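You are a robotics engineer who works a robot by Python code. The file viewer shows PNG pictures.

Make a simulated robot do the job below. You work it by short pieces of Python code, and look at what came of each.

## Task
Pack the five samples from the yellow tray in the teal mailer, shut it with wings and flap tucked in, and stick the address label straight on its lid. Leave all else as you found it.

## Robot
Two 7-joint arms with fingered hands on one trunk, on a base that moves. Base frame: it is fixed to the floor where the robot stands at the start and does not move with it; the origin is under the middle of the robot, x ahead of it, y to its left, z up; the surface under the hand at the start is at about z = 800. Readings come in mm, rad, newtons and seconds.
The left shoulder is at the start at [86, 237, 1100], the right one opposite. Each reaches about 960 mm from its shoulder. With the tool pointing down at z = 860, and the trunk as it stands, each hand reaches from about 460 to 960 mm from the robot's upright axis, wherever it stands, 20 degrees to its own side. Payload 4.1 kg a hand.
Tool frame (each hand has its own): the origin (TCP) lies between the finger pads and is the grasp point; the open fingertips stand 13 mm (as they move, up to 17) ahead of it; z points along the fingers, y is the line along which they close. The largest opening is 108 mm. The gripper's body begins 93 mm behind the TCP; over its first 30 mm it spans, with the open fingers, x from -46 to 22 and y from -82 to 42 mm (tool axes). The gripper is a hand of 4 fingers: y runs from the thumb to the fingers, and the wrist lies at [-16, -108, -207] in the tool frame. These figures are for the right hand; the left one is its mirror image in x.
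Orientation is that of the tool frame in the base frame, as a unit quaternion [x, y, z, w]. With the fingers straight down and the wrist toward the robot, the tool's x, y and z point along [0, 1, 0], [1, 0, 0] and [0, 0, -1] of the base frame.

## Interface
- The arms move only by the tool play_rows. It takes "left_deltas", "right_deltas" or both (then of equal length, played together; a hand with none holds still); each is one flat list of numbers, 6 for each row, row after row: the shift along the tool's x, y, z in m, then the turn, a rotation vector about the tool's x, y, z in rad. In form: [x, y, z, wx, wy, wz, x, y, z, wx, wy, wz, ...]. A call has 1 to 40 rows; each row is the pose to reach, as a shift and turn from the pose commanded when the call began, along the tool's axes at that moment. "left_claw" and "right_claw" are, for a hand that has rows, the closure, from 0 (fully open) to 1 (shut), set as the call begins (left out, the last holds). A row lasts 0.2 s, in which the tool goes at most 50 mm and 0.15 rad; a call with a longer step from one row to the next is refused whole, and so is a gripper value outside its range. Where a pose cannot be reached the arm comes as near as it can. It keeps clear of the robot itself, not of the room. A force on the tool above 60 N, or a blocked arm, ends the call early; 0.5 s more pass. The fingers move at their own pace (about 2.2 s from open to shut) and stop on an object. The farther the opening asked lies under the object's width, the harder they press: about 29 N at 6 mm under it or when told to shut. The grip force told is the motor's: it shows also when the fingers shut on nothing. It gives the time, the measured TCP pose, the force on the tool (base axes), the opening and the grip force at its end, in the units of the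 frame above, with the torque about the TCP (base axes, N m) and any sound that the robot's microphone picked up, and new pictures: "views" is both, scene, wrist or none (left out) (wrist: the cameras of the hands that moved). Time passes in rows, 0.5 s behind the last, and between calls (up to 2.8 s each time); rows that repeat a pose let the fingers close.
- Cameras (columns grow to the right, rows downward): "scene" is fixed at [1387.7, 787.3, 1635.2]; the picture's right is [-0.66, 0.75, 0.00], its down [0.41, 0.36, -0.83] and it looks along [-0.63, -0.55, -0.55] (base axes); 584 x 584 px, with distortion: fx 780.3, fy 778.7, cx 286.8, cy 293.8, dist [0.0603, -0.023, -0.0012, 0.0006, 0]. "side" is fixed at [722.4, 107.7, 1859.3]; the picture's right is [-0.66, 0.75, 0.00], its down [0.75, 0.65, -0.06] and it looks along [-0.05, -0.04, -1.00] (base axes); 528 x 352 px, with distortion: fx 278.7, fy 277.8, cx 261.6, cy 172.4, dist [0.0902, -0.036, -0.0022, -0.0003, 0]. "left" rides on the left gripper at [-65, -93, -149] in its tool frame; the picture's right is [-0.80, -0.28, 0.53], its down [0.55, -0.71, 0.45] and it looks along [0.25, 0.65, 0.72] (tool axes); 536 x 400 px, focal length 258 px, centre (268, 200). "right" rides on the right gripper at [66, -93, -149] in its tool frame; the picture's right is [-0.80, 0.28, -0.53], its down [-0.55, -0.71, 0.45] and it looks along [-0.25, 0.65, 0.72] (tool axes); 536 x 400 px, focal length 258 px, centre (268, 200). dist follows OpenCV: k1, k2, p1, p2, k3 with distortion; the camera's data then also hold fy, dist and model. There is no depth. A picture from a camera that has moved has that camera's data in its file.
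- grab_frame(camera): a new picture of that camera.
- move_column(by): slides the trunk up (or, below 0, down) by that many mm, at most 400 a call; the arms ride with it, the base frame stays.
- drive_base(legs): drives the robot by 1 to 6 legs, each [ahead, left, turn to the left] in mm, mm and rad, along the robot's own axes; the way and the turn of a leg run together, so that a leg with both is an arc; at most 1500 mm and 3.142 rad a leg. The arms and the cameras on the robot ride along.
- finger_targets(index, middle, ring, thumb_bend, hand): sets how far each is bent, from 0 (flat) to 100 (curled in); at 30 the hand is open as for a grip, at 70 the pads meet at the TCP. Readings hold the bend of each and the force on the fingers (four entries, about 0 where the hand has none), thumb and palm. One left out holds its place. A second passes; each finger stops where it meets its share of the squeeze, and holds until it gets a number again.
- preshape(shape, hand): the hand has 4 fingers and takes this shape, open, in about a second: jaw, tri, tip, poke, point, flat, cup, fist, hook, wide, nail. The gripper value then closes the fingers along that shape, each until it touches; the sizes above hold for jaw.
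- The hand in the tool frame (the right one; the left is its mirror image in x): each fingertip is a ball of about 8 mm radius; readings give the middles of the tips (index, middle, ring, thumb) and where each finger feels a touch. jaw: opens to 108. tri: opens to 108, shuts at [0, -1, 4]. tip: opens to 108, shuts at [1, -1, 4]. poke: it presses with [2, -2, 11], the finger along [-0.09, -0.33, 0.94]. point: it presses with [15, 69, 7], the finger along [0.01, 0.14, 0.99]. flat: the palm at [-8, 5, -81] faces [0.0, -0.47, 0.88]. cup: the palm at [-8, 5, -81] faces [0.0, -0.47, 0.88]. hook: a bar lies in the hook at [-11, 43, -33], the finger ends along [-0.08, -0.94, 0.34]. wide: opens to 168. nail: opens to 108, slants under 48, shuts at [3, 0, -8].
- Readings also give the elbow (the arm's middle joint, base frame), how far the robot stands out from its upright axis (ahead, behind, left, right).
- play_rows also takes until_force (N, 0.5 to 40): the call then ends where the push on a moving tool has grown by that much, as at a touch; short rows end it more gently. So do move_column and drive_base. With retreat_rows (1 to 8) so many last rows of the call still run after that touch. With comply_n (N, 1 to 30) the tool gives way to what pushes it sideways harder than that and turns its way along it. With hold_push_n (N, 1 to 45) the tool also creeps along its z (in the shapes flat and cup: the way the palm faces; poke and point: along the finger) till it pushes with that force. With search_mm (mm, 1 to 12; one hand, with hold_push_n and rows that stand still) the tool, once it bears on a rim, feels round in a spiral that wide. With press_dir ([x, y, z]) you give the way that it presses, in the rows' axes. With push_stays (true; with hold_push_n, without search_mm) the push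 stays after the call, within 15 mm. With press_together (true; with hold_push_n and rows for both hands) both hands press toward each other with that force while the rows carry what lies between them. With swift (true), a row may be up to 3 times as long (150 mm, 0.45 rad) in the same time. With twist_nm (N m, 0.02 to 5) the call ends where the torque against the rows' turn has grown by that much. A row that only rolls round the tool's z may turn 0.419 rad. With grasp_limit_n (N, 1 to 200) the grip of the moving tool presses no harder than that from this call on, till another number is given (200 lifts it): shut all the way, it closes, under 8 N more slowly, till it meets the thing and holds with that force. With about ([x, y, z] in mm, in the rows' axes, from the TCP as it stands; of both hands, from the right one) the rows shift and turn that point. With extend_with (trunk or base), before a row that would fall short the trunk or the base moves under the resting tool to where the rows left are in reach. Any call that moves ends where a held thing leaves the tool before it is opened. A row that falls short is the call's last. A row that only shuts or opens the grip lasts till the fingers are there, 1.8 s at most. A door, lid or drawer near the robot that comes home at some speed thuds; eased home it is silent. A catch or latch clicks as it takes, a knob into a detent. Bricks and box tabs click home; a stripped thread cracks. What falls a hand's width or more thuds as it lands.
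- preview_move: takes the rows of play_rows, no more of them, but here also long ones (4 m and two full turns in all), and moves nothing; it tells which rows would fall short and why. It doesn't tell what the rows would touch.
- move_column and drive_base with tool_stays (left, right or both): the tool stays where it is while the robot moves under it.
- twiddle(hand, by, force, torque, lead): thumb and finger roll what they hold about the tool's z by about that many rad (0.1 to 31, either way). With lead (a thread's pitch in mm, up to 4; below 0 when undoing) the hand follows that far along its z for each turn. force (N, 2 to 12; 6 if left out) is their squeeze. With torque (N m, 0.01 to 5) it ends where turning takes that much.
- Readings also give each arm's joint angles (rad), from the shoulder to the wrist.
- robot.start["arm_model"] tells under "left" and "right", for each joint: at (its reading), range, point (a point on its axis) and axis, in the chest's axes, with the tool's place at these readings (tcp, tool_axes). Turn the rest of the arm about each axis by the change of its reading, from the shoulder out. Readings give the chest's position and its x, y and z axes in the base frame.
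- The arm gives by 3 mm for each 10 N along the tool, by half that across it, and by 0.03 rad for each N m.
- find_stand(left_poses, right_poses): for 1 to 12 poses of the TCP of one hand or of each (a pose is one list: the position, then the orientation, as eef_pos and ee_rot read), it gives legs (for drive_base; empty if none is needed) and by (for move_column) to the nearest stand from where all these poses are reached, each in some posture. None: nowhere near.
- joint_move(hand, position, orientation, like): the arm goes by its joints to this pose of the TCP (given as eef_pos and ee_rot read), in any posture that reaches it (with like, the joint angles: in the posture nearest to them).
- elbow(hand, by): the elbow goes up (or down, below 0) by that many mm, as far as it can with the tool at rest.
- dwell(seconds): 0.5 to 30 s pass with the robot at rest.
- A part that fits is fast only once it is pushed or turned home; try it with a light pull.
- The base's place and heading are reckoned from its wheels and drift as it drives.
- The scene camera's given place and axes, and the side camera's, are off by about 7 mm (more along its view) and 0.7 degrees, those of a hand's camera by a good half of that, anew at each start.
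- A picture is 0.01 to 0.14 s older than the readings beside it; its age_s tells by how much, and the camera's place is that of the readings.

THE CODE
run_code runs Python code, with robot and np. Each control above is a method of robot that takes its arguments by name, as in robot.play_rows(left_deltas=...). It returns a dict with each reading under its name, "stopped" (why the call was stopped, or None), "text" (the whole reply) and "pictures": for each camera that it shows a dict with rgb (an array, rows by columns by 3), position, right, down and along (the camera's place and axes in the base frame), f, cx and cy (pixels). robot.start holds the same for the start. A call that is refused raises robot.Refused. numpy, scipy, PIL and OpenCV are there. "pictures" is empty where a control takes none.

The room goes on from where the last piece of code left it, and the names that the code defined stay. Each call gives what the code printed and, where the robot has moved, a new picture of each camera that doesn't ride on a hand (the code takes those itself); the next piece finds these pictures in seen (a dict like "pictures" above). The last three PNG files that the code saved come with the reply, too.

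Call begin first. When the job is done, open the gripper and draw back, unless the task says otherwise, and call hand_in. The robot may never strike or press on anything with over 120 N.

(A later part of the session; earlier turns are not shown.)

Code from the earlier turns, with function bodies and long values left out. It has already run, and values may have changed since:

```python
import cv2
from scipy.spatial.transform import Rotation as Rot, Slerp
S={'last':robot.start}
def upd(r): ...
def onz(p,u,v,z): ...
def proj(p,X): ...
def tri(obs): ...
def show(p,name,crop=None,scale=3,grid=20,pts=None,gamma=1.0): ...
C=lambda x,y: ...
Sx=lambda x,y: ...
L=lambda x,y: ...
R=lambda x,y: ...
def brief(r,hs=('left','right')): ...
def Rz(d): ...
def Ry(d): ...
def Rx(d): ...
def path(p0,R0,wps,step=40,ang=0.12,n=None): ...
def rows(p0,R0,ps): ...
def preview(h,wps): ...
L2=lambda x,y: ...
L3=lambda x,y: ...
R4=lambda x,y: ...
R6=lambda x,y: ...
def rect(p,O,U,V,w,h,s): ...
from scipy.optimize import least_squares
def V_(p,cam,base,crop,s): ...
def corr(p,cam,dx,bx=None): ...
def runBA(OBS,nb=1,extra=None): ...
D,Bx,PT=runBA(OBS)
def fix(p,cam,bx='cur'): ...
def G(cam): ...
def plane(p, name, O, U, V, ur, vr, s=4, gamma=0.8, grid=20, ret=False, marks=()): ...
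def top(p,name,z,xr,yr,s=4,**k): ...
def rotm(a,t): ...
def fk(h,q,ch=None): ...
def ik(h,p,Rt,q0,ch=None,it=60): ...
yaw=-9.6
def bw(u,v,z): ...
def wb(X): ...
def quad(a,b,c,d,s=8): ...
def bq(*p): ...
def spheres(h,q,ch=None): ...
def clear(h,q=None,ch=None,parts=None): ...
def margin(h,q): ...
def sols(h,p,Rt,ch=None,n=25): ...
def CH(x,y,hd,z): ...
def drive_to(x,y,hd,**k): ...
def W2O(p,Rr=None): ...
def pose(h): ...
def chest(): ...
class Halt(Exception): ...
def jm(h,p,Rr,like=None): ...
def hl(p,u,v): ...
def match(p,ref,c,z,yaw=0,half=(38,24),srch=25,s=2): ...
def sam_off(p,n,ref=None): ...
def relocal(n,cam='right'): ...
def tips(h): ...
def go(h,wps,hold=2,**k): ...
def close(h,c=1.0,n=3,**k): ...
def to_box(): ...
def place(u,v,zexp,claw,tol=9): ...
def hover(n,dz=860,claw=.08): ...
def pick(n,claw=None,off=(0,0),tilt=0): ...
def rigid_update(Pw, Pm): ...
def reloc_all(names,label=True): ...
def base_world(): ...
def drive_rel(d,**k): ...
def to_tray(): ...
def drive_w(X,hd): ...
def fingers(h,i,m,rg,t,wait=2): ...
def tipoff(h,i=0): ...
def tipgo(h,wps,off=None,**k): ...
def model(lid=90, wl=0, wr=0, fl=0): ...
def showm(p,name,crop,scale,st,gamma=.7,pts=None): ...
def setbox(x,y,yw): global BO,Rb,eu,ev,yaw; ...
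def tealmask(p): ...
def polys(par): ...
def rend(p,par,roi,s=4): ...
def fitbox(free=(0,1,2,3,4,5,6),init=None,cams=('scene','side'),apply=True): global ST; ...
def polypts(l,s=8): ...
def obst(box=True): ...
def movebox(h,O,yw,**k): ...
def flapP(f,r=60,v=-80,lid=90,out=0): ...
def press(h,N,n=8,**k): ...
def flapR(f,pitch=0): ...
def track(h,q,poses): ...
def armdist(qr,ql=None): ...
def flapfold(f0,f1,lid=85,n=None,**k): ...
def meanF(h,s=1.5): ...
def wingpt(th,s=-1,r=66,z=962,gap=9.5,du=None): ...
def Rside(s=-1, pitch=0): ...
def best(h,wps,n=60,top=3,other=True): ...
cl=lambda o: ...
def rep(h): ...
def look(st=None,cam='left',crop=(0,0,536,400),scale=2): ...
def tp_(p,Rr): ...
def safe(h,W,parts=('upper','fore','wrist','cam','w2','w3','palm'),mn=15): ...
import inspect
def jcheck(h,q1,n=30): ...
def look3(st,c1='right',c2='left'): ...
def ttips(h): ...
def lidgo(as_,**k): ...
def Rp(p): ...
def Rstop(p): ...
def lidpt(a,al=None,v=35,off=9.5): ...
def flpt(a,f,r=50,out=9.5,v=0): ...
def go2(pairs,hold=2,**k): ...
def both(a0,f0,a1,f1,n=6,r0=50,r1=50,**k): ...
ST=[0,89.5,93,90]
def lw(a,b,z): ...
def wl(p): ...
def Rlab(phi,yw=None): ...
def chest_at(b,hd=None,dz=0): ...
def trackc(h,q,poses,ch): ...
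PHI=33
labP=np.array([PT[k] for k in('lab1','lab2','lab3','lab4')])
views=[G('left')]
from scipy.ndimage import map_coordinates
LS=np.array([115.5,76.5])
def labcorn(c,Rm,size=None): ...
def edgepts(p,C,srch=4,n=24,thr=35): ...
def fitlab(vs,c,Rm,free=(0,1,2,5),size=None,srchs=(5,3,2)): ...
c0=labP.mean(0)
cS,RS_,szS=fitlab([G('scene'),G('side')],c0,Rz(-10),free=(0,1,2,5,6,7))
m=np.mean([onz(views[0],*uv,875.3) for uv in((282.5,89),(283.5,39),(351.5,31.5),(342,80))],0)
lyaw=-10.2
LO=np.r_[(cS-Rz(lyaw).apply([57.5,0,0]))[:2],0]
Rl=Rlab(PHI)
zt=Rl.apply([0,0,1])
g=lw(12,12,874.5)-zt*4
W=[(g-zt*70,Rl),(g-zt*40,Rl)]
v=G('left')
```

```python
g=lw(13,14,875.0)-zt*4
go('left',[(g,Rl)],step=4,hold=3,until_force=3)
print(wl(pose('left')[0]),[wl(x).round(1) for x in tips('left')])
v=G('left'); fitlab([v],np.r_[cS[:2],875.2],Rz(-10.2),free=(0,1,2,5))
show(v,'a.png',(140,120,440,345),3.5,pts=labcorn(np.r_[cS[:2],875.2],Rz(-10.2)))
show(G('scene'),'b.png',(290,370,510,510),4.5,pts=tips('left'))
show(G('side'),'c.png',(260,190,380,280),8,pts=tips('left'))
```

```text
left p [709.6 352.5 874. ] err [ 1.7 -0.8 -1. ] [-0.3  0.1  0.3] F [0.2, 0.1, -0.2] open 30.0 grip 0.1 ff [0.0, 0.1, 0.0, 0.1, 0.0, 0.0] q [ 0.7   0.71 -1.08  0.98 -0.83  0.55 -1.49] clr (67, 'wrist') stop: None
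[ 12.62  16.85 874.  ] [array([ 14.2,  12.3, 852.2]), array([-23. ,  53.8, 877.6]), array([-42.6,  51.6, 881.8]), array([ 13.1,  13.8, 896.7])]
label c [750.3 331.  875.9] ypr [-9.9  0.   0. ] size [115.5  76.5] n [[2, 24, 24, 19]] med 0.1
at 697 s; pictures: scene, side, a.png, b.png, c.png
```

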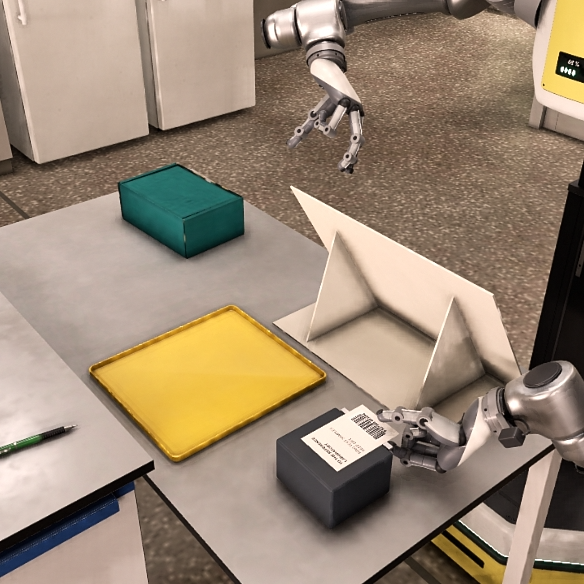

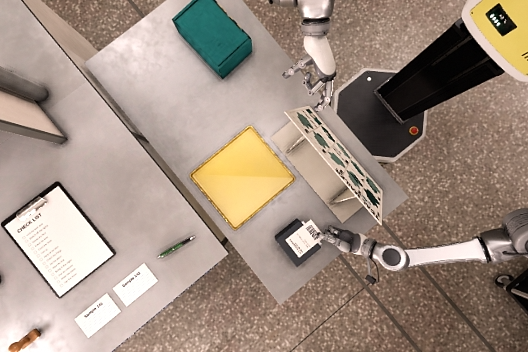

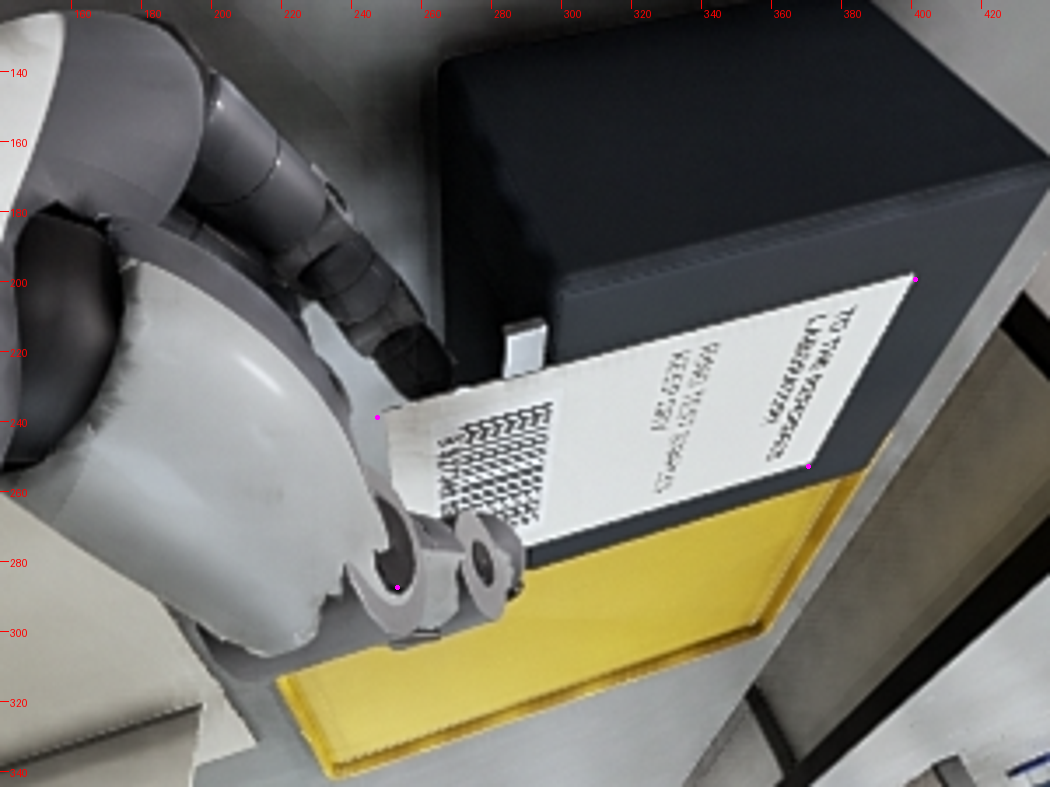

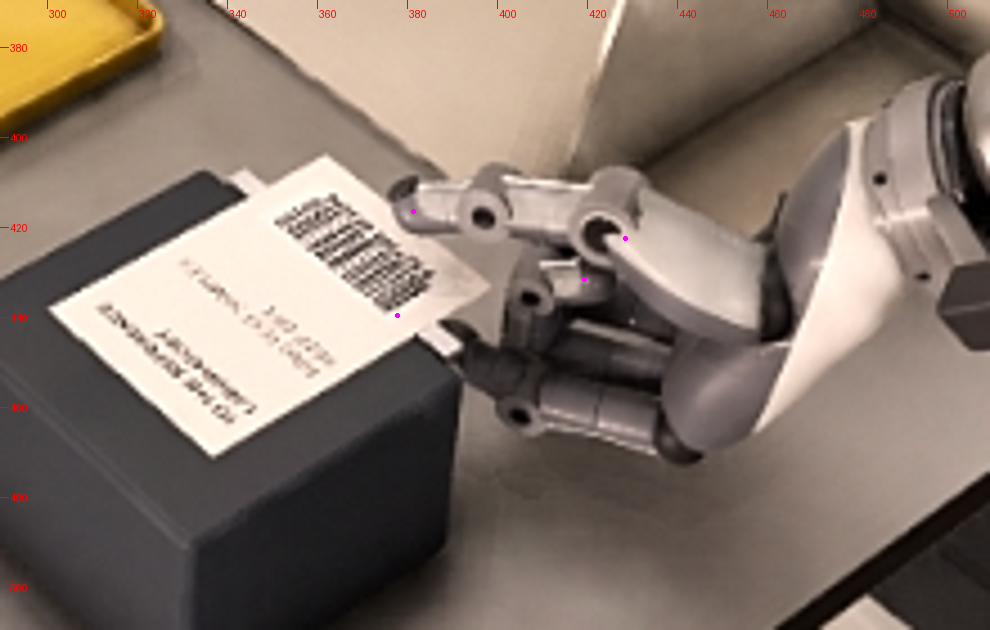

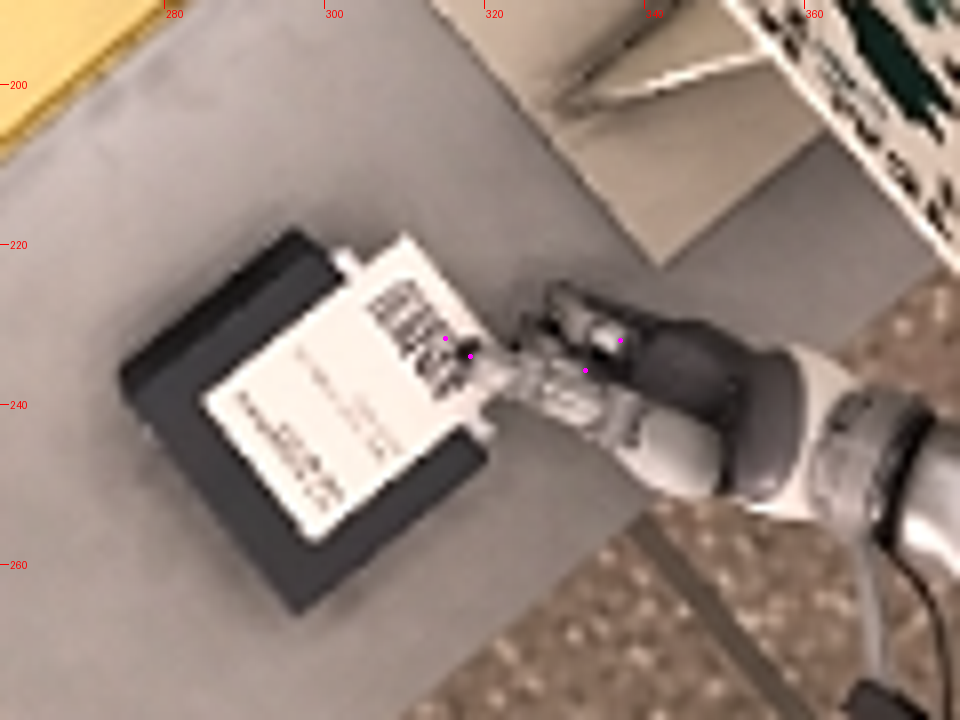

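```python
close('left',cl(10),n=4)
r=close('left',1.0,n=5,grasp_limit_n=14)
print(r['left_fingertips'],r['left_touch'],r.get('left_mean force'),r['left_ft_torque'])
v=G('left'); cL,RLb,_=fitlab([v,G('scene')],np.r_[cS[:2],875.5],Rz(-10.2),free=(0,1,2,3,4,5))
show(v,'a.png',(140,120,440,345),3.5,pts=labcorn(cL,RLb))
show(G('scene'),'b.png',(290,370,510,510),4.5,pts=tips('left'))
```

```text
left claw 0.9074074074074074 p [709.6 352.6 874. ] open 9.1 grip 0.0 ff [0.0, 0.0, 0.0, 0.1, 0.1, 0.0] F [0.2, -0.9, -0.1] stop None
left claw 1.0 p [707.9 352.7 874.9] open 0.0 grip 14.1 ff [12.3, 0.0, 0.0, 0.0, 10.8, 0.0] F [-2.3, -0.6, 0.1] stop None
[[-7.0, 4.9, 4.1], [9.1, -3.0, -60.8], [26.9, -6.2, -69.0], [-2.3, -5.2, 2.4]] [[-5.8, 0.1, 3.5], None, None, [-4.5, -0.2, 2.6]] [-0.64, -0.29, 0.0] [0.02, 0.03, 0.0]
label c [745.6 313.7 869.1] ypr [-19.8   5.    1.2] size [115.5  76.5] n [[3, 3, 0, 6], [2, 4, 0, 3]] med 0.71
at 701 s; pictures: scene, side, a.png, b.png
```

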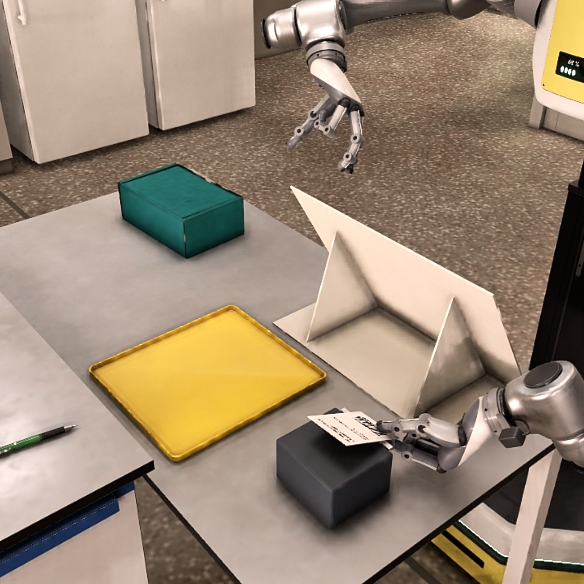

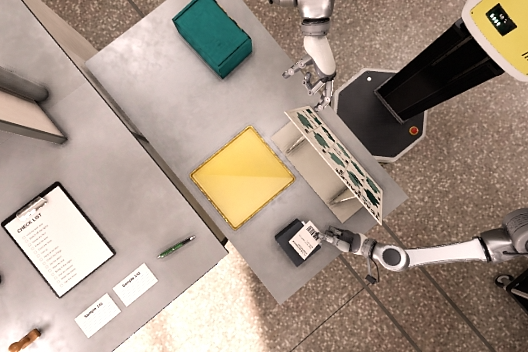

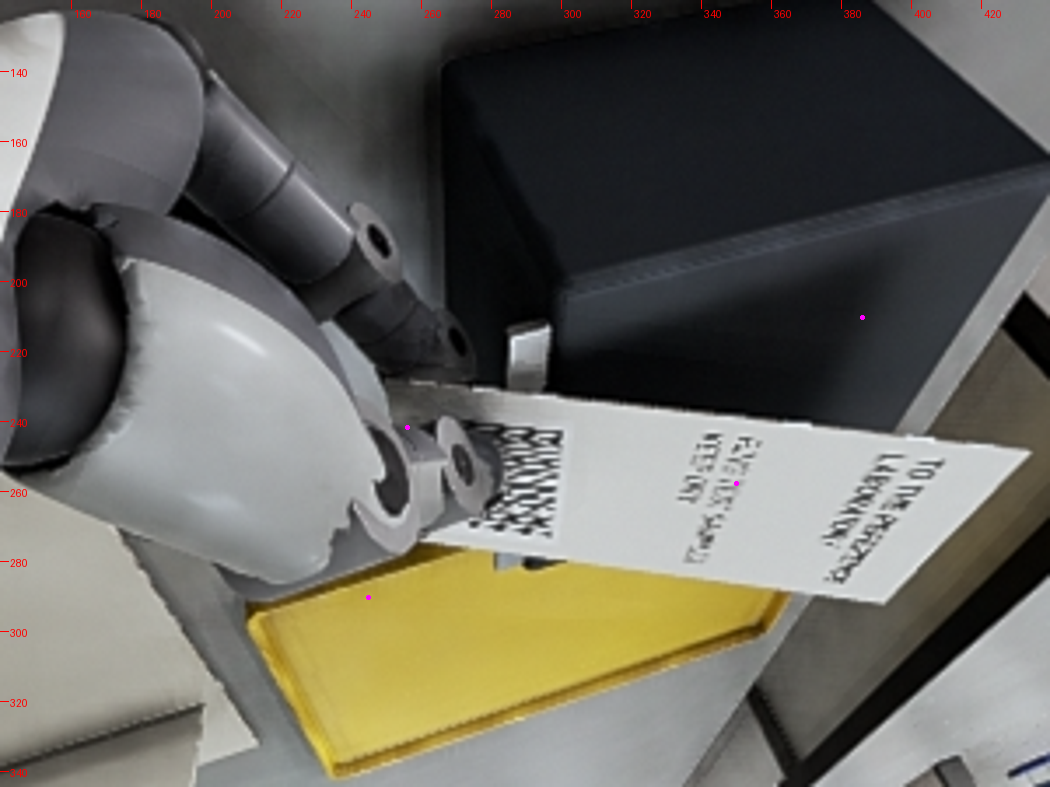

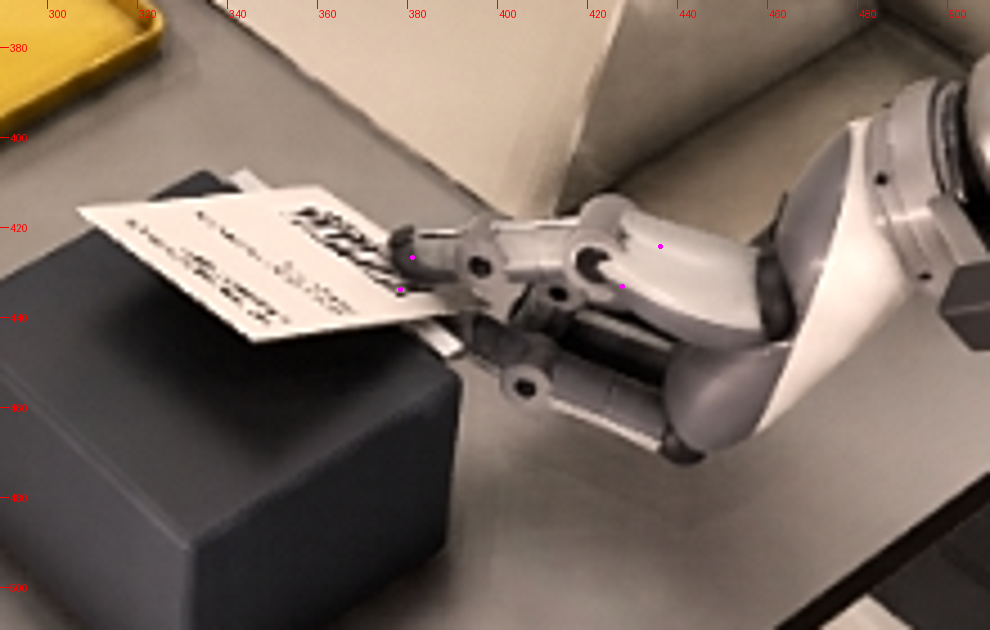

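```python
ps=G('scene')
P3,e3=tri([(v,433.5,248.3),(ps,345.3,445.0)]);P4,e4=tri([(v,392.3,291.8),(ps,306.5,415.7)]);print(P3,e3,P4,e4,np.linalg.norm(P3-P4))
pin=(tips('left')[0]+tips('left')[3])/2
yb=(P3-P4)/np.linalg.norm(P3-P4); xa=(P3+P4)/2-pin; xa-=yb*(xa@yb); print(np.linalg.norm(xa)); xa/=np.linalg.norm(xa)
R0_=Rot.from_matrix(np.stack([xa,yb,np.cross(xa,yb)],1)); c0_=(P3+P4)/2-xa*57.5
cL,RLb,_=fitlab([v,ps,G('side')],c0_,R0_,free=(0,1,2,3,4,5))
def inhand(c,Rm):
    p,Rr=pose('left'); return Rr.inv().apply(c-p),Rr.inv()*Rm
cH,RH=inhand(cL,RLb); print(cH,RH.as_matrix().round(2),'pinch in label',RLb.inv().apply(pin-cL).round(1))
for k in range(3):
    r=upd(robot.dwell(seconds=1.5)); print(r['left_fingertips'][0],r['left_fingertips'][3],r['left_finger forces'],r['left_touch'],r['left_mean force'])
v=G('left'); cL,RLb,_=fitlab([v,G('scene'),G('side')],cL,RLb,free=(0,1,2,3,4,5))
show(v,'a.png',(140,120,460,345),3.3,pts=labcorn(cL,RLb))
show(G('scene'),'b.png',(290,370,510,510),4.5,pts=labcorn(cL,RLb))
```

```text
[804.74 360.11 917.85] [1.4, 1.4] [794.83 285.84 915.48] [1.4, 1.4] 74.97112184535071
98.76064366281419
label c [748.1 331.9 890.9] ypr [ -8.5 -26.4   2.3] size [115.5  76.5] n [[5, 21, 24, 24], [10, 19, 24, 22], [20, 23, 24, 22]] med 0.22
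[-28.72 -15.91  34.94] [[-0.76 -0.51  0.4 ]
 [-0.45 -0.04 -0.89]
 [ 0.47 -0.86 -0.19]] pinch in label [-40.3  14.4   1.8]
[-8.1, 2.4, 4.1] [-2.3, -3.7, 1.3] [13.8, 0.0, 0.1, 0.0, 10.4, 0.0] [[-7.3, 0.7, 5.4], None, None, [-5.1, 0.6, 3.6]] [-1.3, -0.16, 0.13]
[-2.1, 4.2, 4.5] [-2.5, -4.7, 2.2] [12.9, 0.1, 0.0, 0.1, 13.4, 0.1] [[-2.6, 0.5, 3.4], None, None, [-3.1, 0.3, 3.1]] [-0.39, 0.22, 0.48]
[-2.1, 4.2, 4.5] [-2.5, -4.7, 2.2] [12.1, 0.1, 0.0, 0.0, 12.5, 0.1] [[-2.2, 0.5, 3.2], None, None, [-1.9, 0.9, 3.0]] [-0.23, -0.18, 0.24]
label c [751.7 326.7 891.1] ypr [-15.4 -27.7   2.4] size [115.5  76.5] n [[10, 6, 0, 5], [8, 5, 12, 6], [4, 23, 24, 23]] med 0.33
at 705 s; pictures: scene, side, a.png, b.png
```

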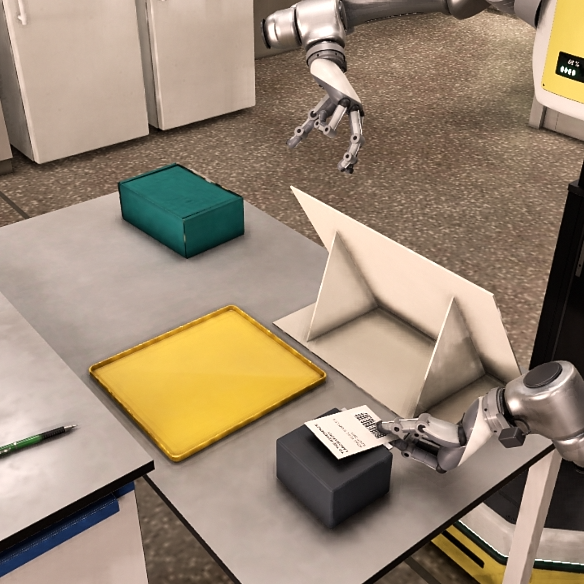

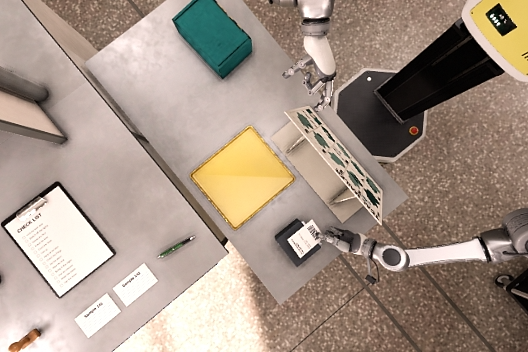

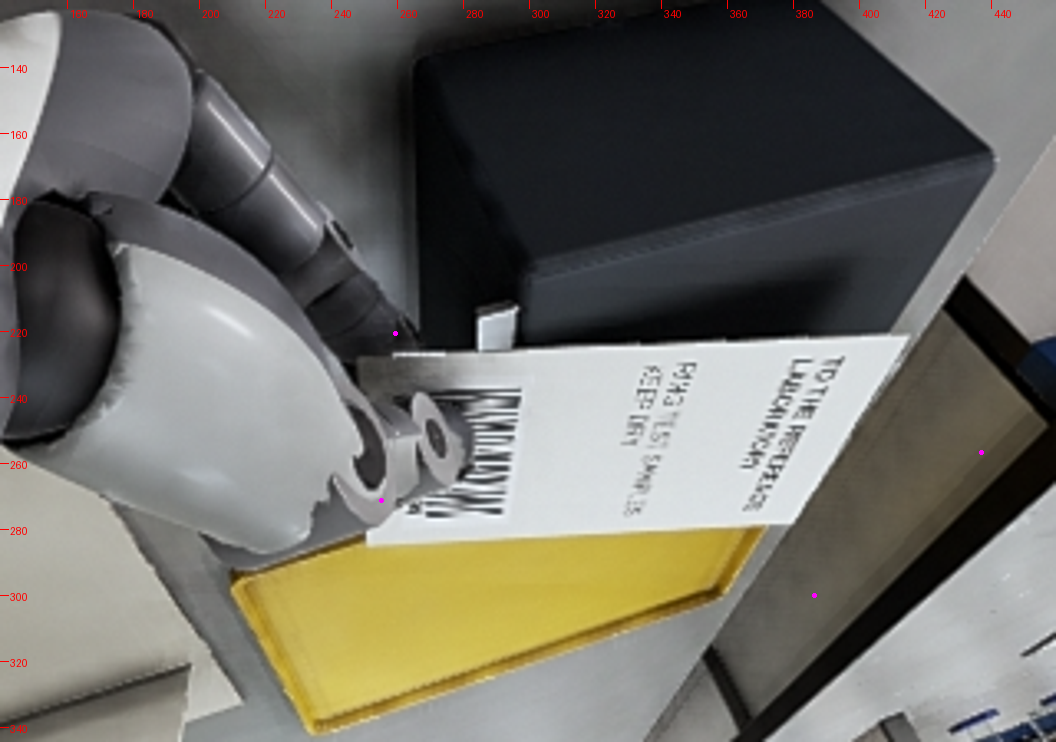

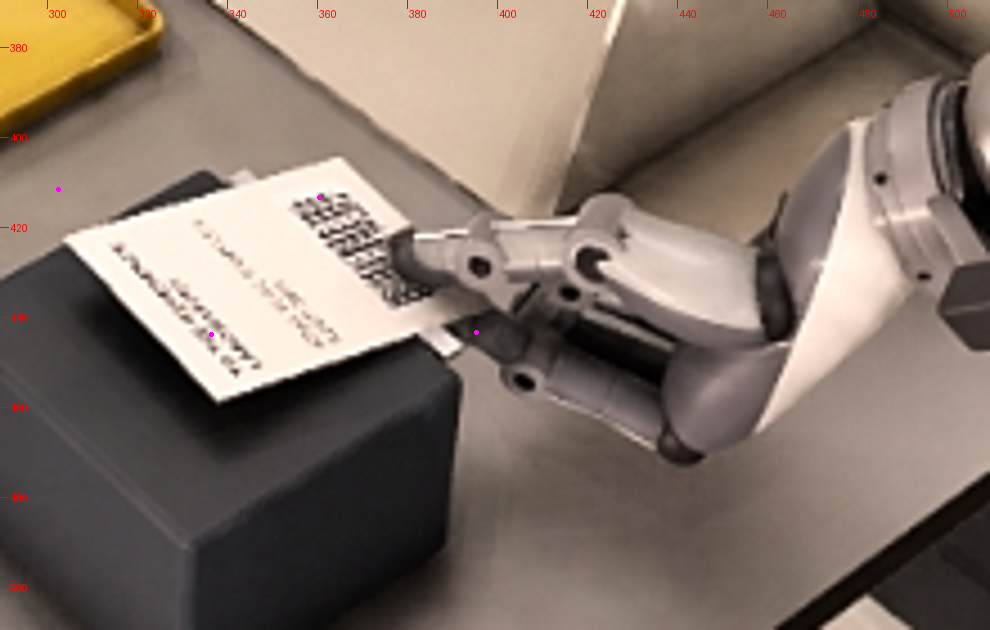

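```python
def labauto(vs,R0=None,pinL=(-42,14,0),rng_=((-12,0,12),(-24,-12,0,12),(-12,0,12))):
    pin=(tips('left')[0]+tips('left')[3])/2; out=[]
    gs=[cv2.GaussianBlur(np.asarray(p['rgb']).min(2).astype(np.float32),(0,0),1.5) for p in vs]
    gi=np.array([[x,y,0] for x in np.linspace(-20,53,8) for y in(-34,34)]+[[53,y,0] for y in np.linspace(-30,30,5)])
    go_=np.array([[x,y,0] for x in np.linspace(-20,53,8) for y in(-43,43)]+[[62,y,0] for y in np.linspace(-30,30,5)])
    for yw in np.arange(-20,21,2.5):
        for pt in np.arange(-30,31,2.5):
            for rl in np.arange(-20,21,4):
                Rm=R0*Rot.from_euler('ZYX',[yw,pt,rl],degrees=True); c=pin-Rm.apply(pinL); s=0
                for p,g_ in zip(vs,gs):
                    a=proj(p,c+Rm.apply(gi));b=proj(p,c+Rm.apply(go_))
                    s+=(map_coordinates(g_,a.T[::-1],order=1)-map_coordinates(g_,b.T[::-1],order=1)).mean()
                out.append((s,c,Rm))
    s,c,Rm=max(out,key=lambda x:x[0])
    c,Rm,_=fitlab(vs,c,Rm,free=(0,1,2,3,4,5))
    print('pinch in label',Rm.inv().apply(pin-c).round(1))
    return c,Rm
cL,RLb=labauto([G('left'),G('scene'),G('side')],Rz(-10))
for k in range(3):
    r=upd(robot.dwell(seconds=2)); print(r['left_fingertips'][0],r['left_fingertips'][3],r['left_finger forces'],r['left_mean force'])
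v=G('left'); cL,RLb,_=fitlab([v,G('scene'),G('side')],cL,RLb,free=(0,1,2,3,4,5))
cH,RH=inhand(cL,RLb)
show(v,'a.png',(140,120,460,345),3.3,pts=labcorn(cL,RLb))
show(G('scene'),'b.png',(290,370,510,510),4.5,pts=labcorn(cL,RLb))
```

```text
label c [747.8 329.7 883.9] ypr [-11.8 -13.7  -4.5] size [115.5  76.5] n [[4, 23, 23, 24], [11, 18, 24, 23], [19, 22, 24, 23]] med 0.25
pinch in label [-39.6  13.8   1.6]
[-2.1, 4.2, 4.5] [-2.5, -4.7, 2.2] [13.0, 0.0, 0.0, 0.0, 13.6, 0.0] [0.0, 0.17, 0.15]
[-2.1, 4.2, 4.5] [-2.5, -4.7, 2.2] [12.2, 0.0, 0.0, 0.1, 12.3, 0.1] [-0.06, -0.11, 0.47]
[-2.1, 4.2, 4.5] [-2.5, -4.7, 2.2] [12.4, 0.0, 0.0, 0.0, 12.6, 0.1] [0.04, -0.07, 0.28]
label c [747.9 329.9 883.8] ypr [-11.5 -13.3  -4.7] size [115.5  76.5] n [[4, 22, 24, 24], [11, 20, 24, 23], [20, 22, 24, 23]] med 0.24
at 711 s; pictures: scene, side, a.png, b.png
```

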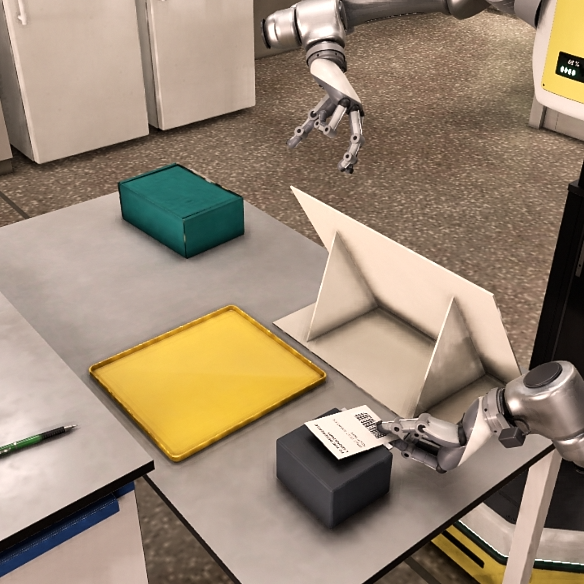

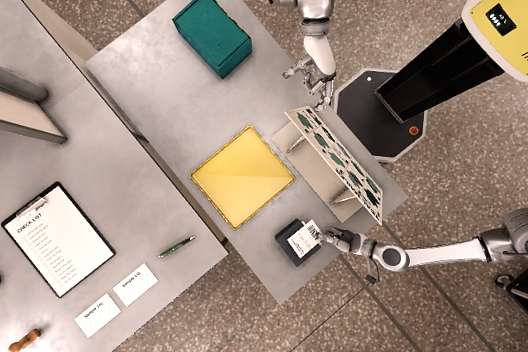

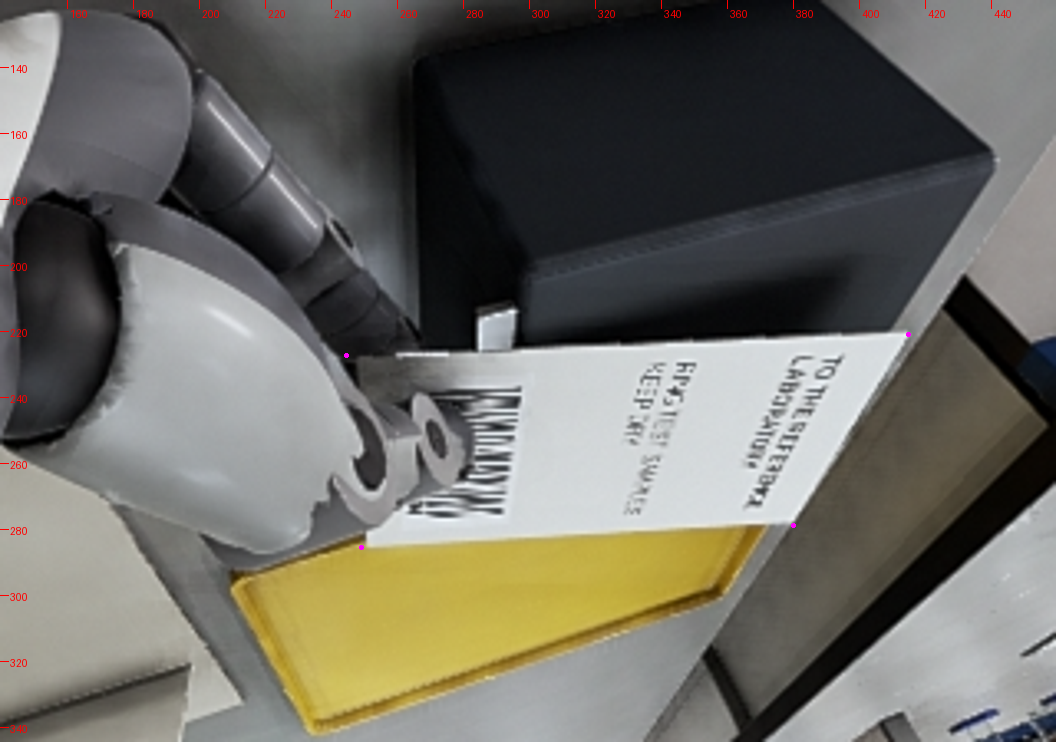

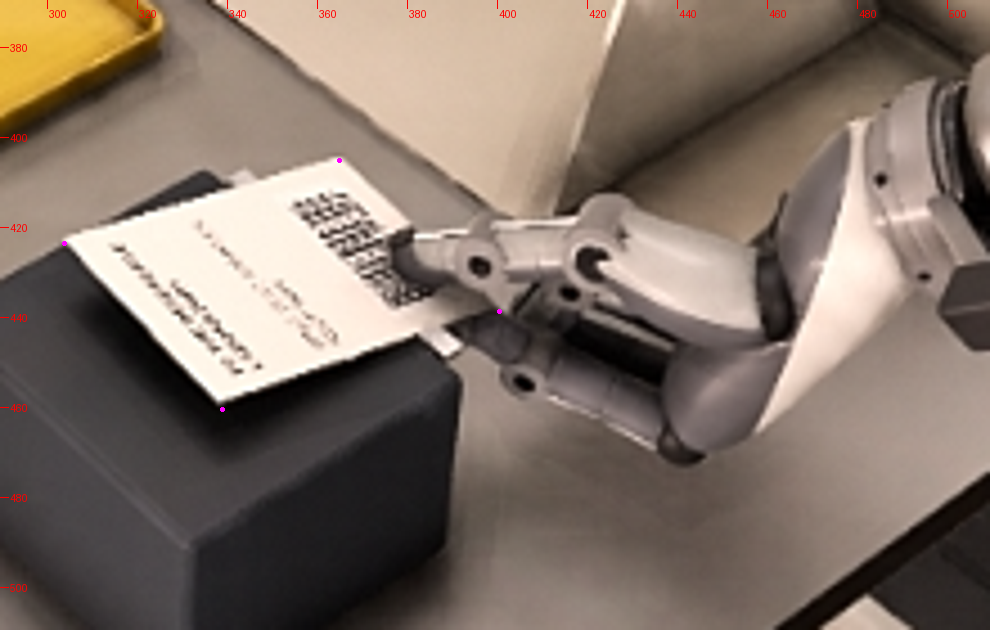

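```python
p0=pose('left')[0]
W=[(p0+Rz(lyaw).apply([-8,6,10]),Rl),(lw(-5,45,920),Rl)]
go('left',W,step=4,until_force=4)
W=[(lw(-10,120,1000),Rl),(lw(-50,140,1160),Rl),(lw(-134,15,1195),Rl)]
safe('left',W); r=go('left',W,step=20,hold=4)
print(r['left_fingertips'][0],r['left_fingertips'][3])
p,Rr=pose('left'); v=G('left')
cL,RLb,_=fitlab([v],p+Rr.apply(cH),Rr*RH,free=(0,1,2,3,4,5))
show(v,'a.png',(140,120,460,345),3.3,pts=labcorn(p+Rr.apply(cH),Rr*RH))
```

```text
left p [694.8 384.  920.4] err [-2.5  0.7  0.4] [ 0.  -0.2 -0.1] F [0.0, 0.5, 1.0] open 0.0 grip 14.0 ff [12.5, 0.1, 0.1, 0.1, 12.3, 0.0] q [ 0.72  0.87 -1.12  1.17 -0.82  0.52 -1.41] clr (68, 'wrist') stop: None
pred clearance (79, 'wrist') margin 0.55 [ 1.12  1.42 -1.25  1.96 -1.15  0.46 -0.52]
left p [ 566.1  378.  1194.1] err [ 1.1  1.4 -0.9] [-0.   0.2 -0. ] F [-0.3, 0.8, 1.0] open 0.0 grip 14.0 ff [11.9, 0.1, 0.1, 0.0, 12.0, 0.0] q [ 1.11  1.43 -1.25  1.97 -1.16  0.46 -0.51] clr (140, 'palm') stop: None
[-2.1, 4.2, 4.5] [-2.5, -4.7, 2.2]
label c [ 606.2  352.5 1203.2] ypr [-12.7 -10.5  -4.8] size [115.5  76.5] n [[5, 19, 24, 23]] med 0.1
at 721 s; pictures: scene, side, a.png
```

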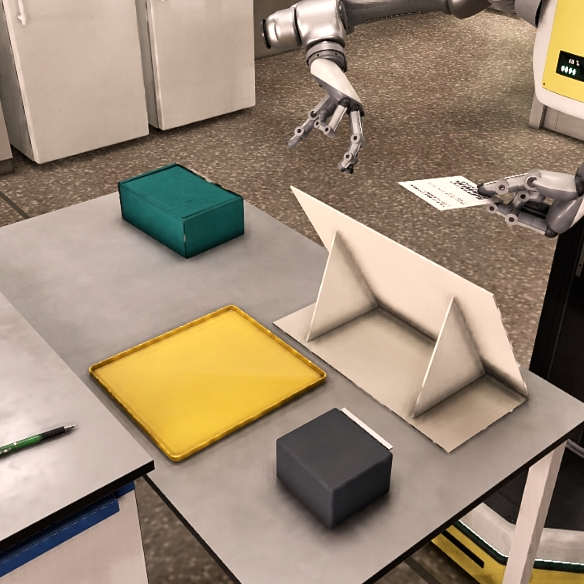

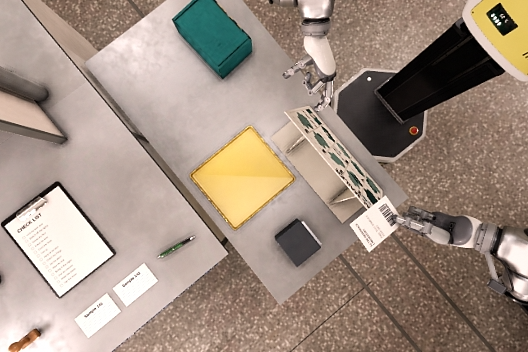

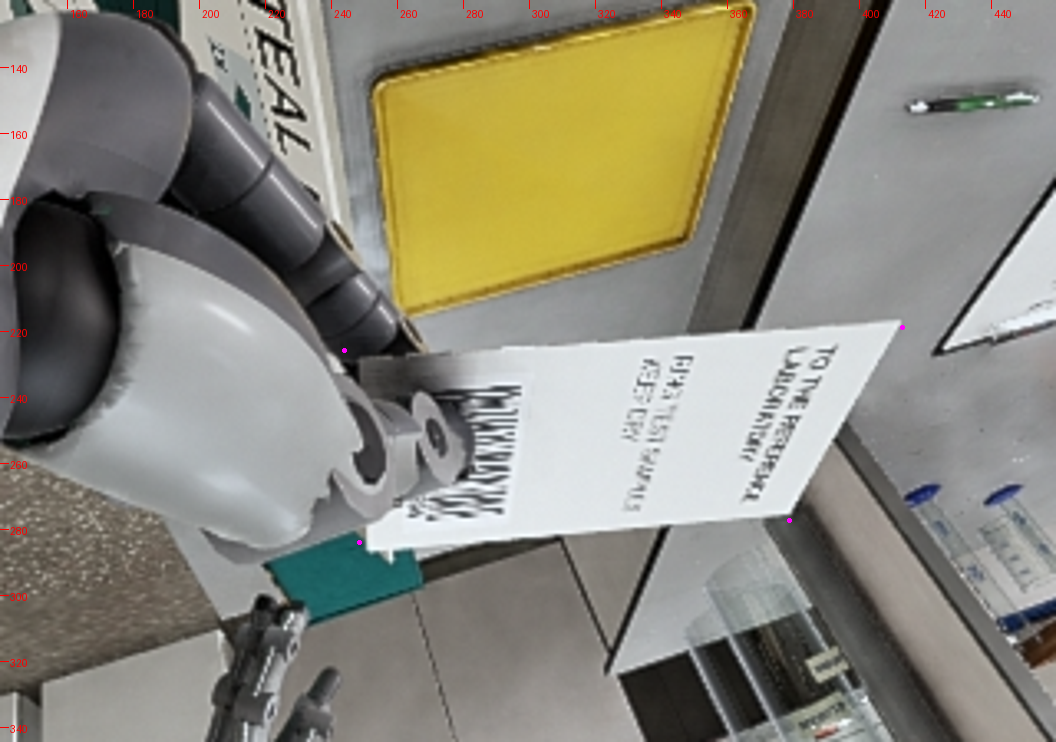

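```python
b,hh=base_world()
drive_w(lw(-790,-150,0),hh)
drive_w(np.array([-215,-290,0.]),hh)
print(base_world(),clear('left'),clear('right'))
r=S['last']; print(r['left_fingertips'][0],r['left_fingertips'][3],r['left_finger forces'])
par=fitbox(free=(0,1,2))
look3(ST)
```

```text
drive [-668.49  680.92    0.  ] -8.915657571824504 None [ -58.1   795.24 1195.4 ] [-144.13  413.43 1101.1 ]
drive [-719.82   58.69    0.  ] -9.144840689876833 None [-108.43  173.25 1194.9 ] [-196.19 -208.03 1099.8 ]
(array([-219.42, -281.82,    0.  ]), np.float64(-9.144840689876833)) (230, 'palm') (299, 'palm')
[-2.1, 4.2, 4.5] [-1.9, -5.5, 3.5] [12.2, 0.0, 0.0, 0.1, 12.2, 0.1]
fit x,y,yaw,lid,wl,wr,fl [ 491.9 -405.9   -5.3    0.    89.5   93.    90. ]
at 727 s; pictures: scene, side, a.png, b.png, c.png
```

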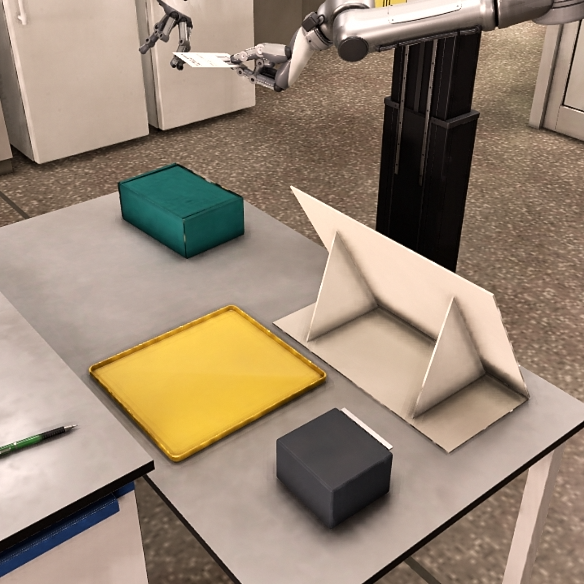

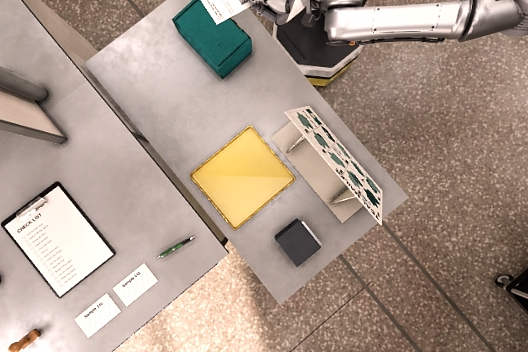

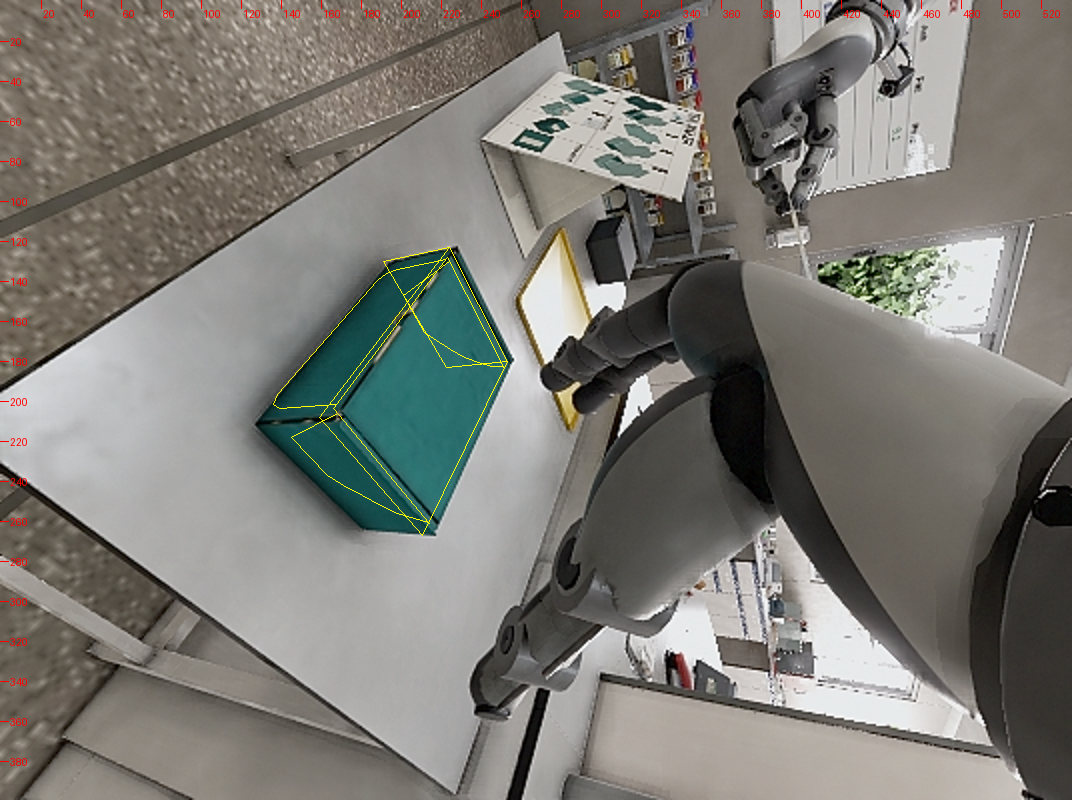

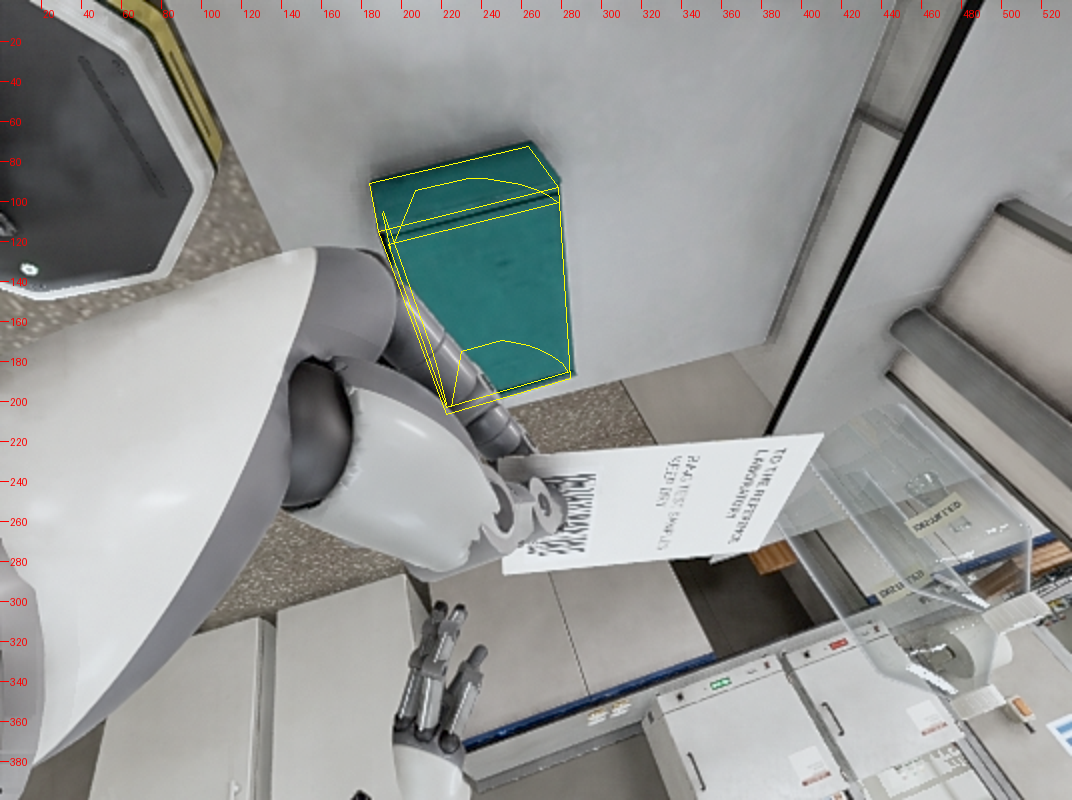

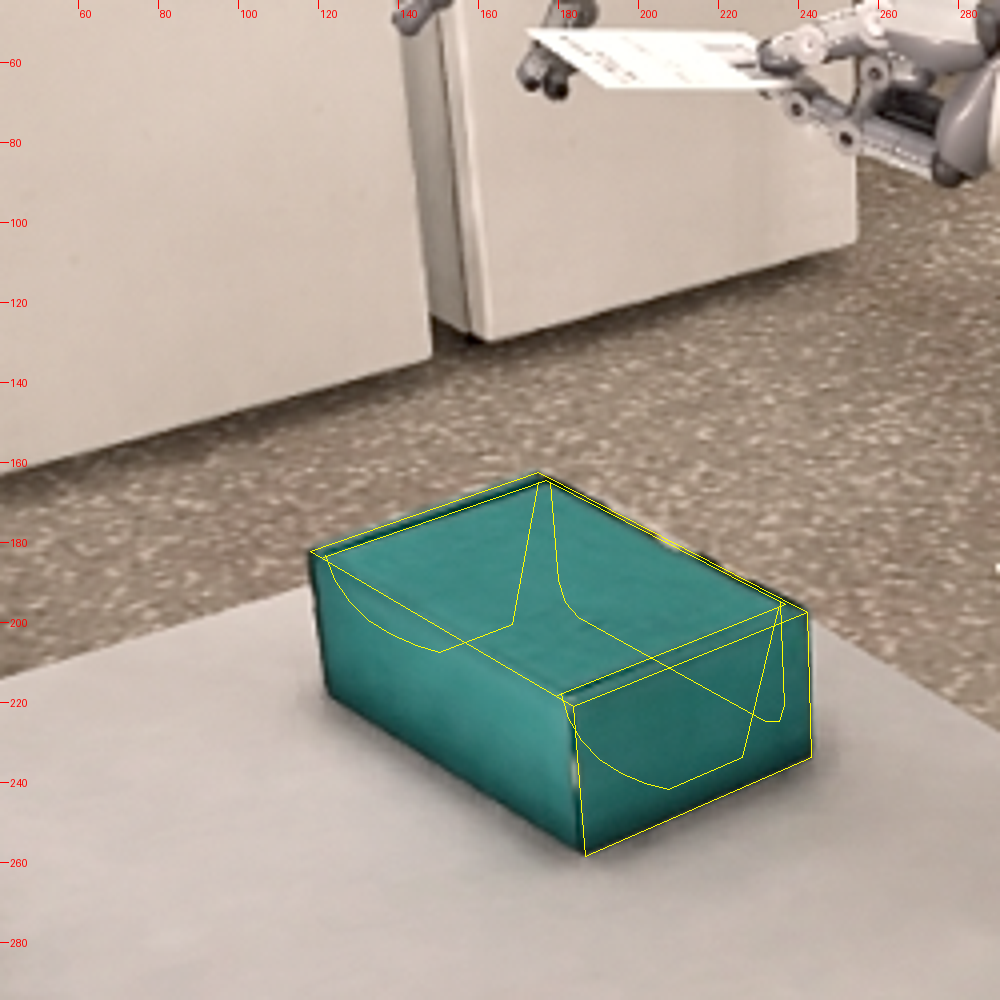

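```python
p,Rr=pose('left'); v=G('left')
cL,RLb,_=fitlab([v],p+Rr.apply(cH),Rr*RH,free=(0,1,2,3,4,5),srchs=(7,4,2))
cH,RH=inhand(cL,RLb); pin=(tips('left')[0]+tips('left')[3])/2; print('pinch in label',RLb.inv().apply(pin-cL).round(1))
ZL=886.6
FM=[((-2,4,4),8),((-4,20,-10),9),((-6,36,-33),10),((-9,38,-60),11),((-12,36,-88),14),((10,30,-38),10),((10,8,-30),9),((28,28,-42),10),((38,30,-90),14)]
def placepose(beta,gap=0,u=-17.5,vv=-8,roll=0,dyaw=0):
    Rm=Rz(yaw+dyaw)*Rot.from_euler('YX',[beta,roll],degrees=True)
    c=bw(u,vv,ZL+gap)-Rm.apply([57.5,0,0])
    Rt=Rm*RH.inv(); return c-Rt.apply(cH),Rt
for beta in (12,15,18,21,24):
    pt,Rt=placepose(beta)
    print(beta,wb(pt).round(),[(wb(pt+Rt.apply(x))[[0,1]].round().astype(int).tolist(),round((pt+Rt.apply(x))[2]-r_-ZL)) for x,r_ in FM])
W=[(placepose(5,130)),placepose(20,60),placepose(20,0)]
preview('left',W); safe('left',W)
```

```text
label c [ 440.5 -249.7 1203.4] ypr [-13.2 -10.   -5.1] size [115.5  76.5] n [[6, 22, 23, 23]] med 0.05
pinch in label [-42.4  14.2   0.7]
12 [-119.    8.  909.] [([-117, 7], 9), ([-129, 20], -3), ([-145, 41], -13), ([-158, 65], -8), ([-170, 89], -2), ([-158, 35], -2), ([-145, 27], 17), ([-173, 27], 6), ([-207, 60], 17)]
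15 [-118.    8.  914.] [([-116, 7], 14), ([-128, 20], 3), ([-145, 41], -6), ([-158, 65], -1), ([-169, 89], 6), ([-157, 35], 6), ([-144, 27], 24), ([-172, 27], 14), ([-205, 60], 26)]
18 [-116.    8.  920.] [([-114, 7], 19), ([-127, 20], 9), ([-145, 41], 1), ([-157, 65], 6), ([-168, 89], 14), ([-156, 35], 13), ([-142, 27], 31), ([-170, 27], 22), ([-202, 60], 36)]
21 [-114.    8.  925.] [([-113, 7], 25), ([-126, 20], 14), ([-144, 41], 7), ([-156, 65], 14), ([-166, 89], 21), ([-155, 35], 20), ([-140, 27], 37), ([-169, 27], 30), ([-200, 60], 46)]
24 [-112.    8.  930.] [([-111, 7], 29), ([-125, 20], 20), ([-143, 41], 14), ([-154, 65], 21), ([-164, 89], 29), ([-153, 35], 27), ([-137, 27], 43), ([-166, 27], 38), ([-196, 60], 55)]
every row is in reach
left fingertips at the last pose, as now bent (base frame): [[387.0, -363.0, 917.0], [352.0, -315.0, 952.0], [336.0, -319.0, 963.0], [391.0, -363.0, 926.0]]
pred clearance (60, 'palm') margin 0.55 [ 1.13  0.76 -1.54  1.52 -1.45  0.55  0.09]
at 727 s; pictures: scene, side
```

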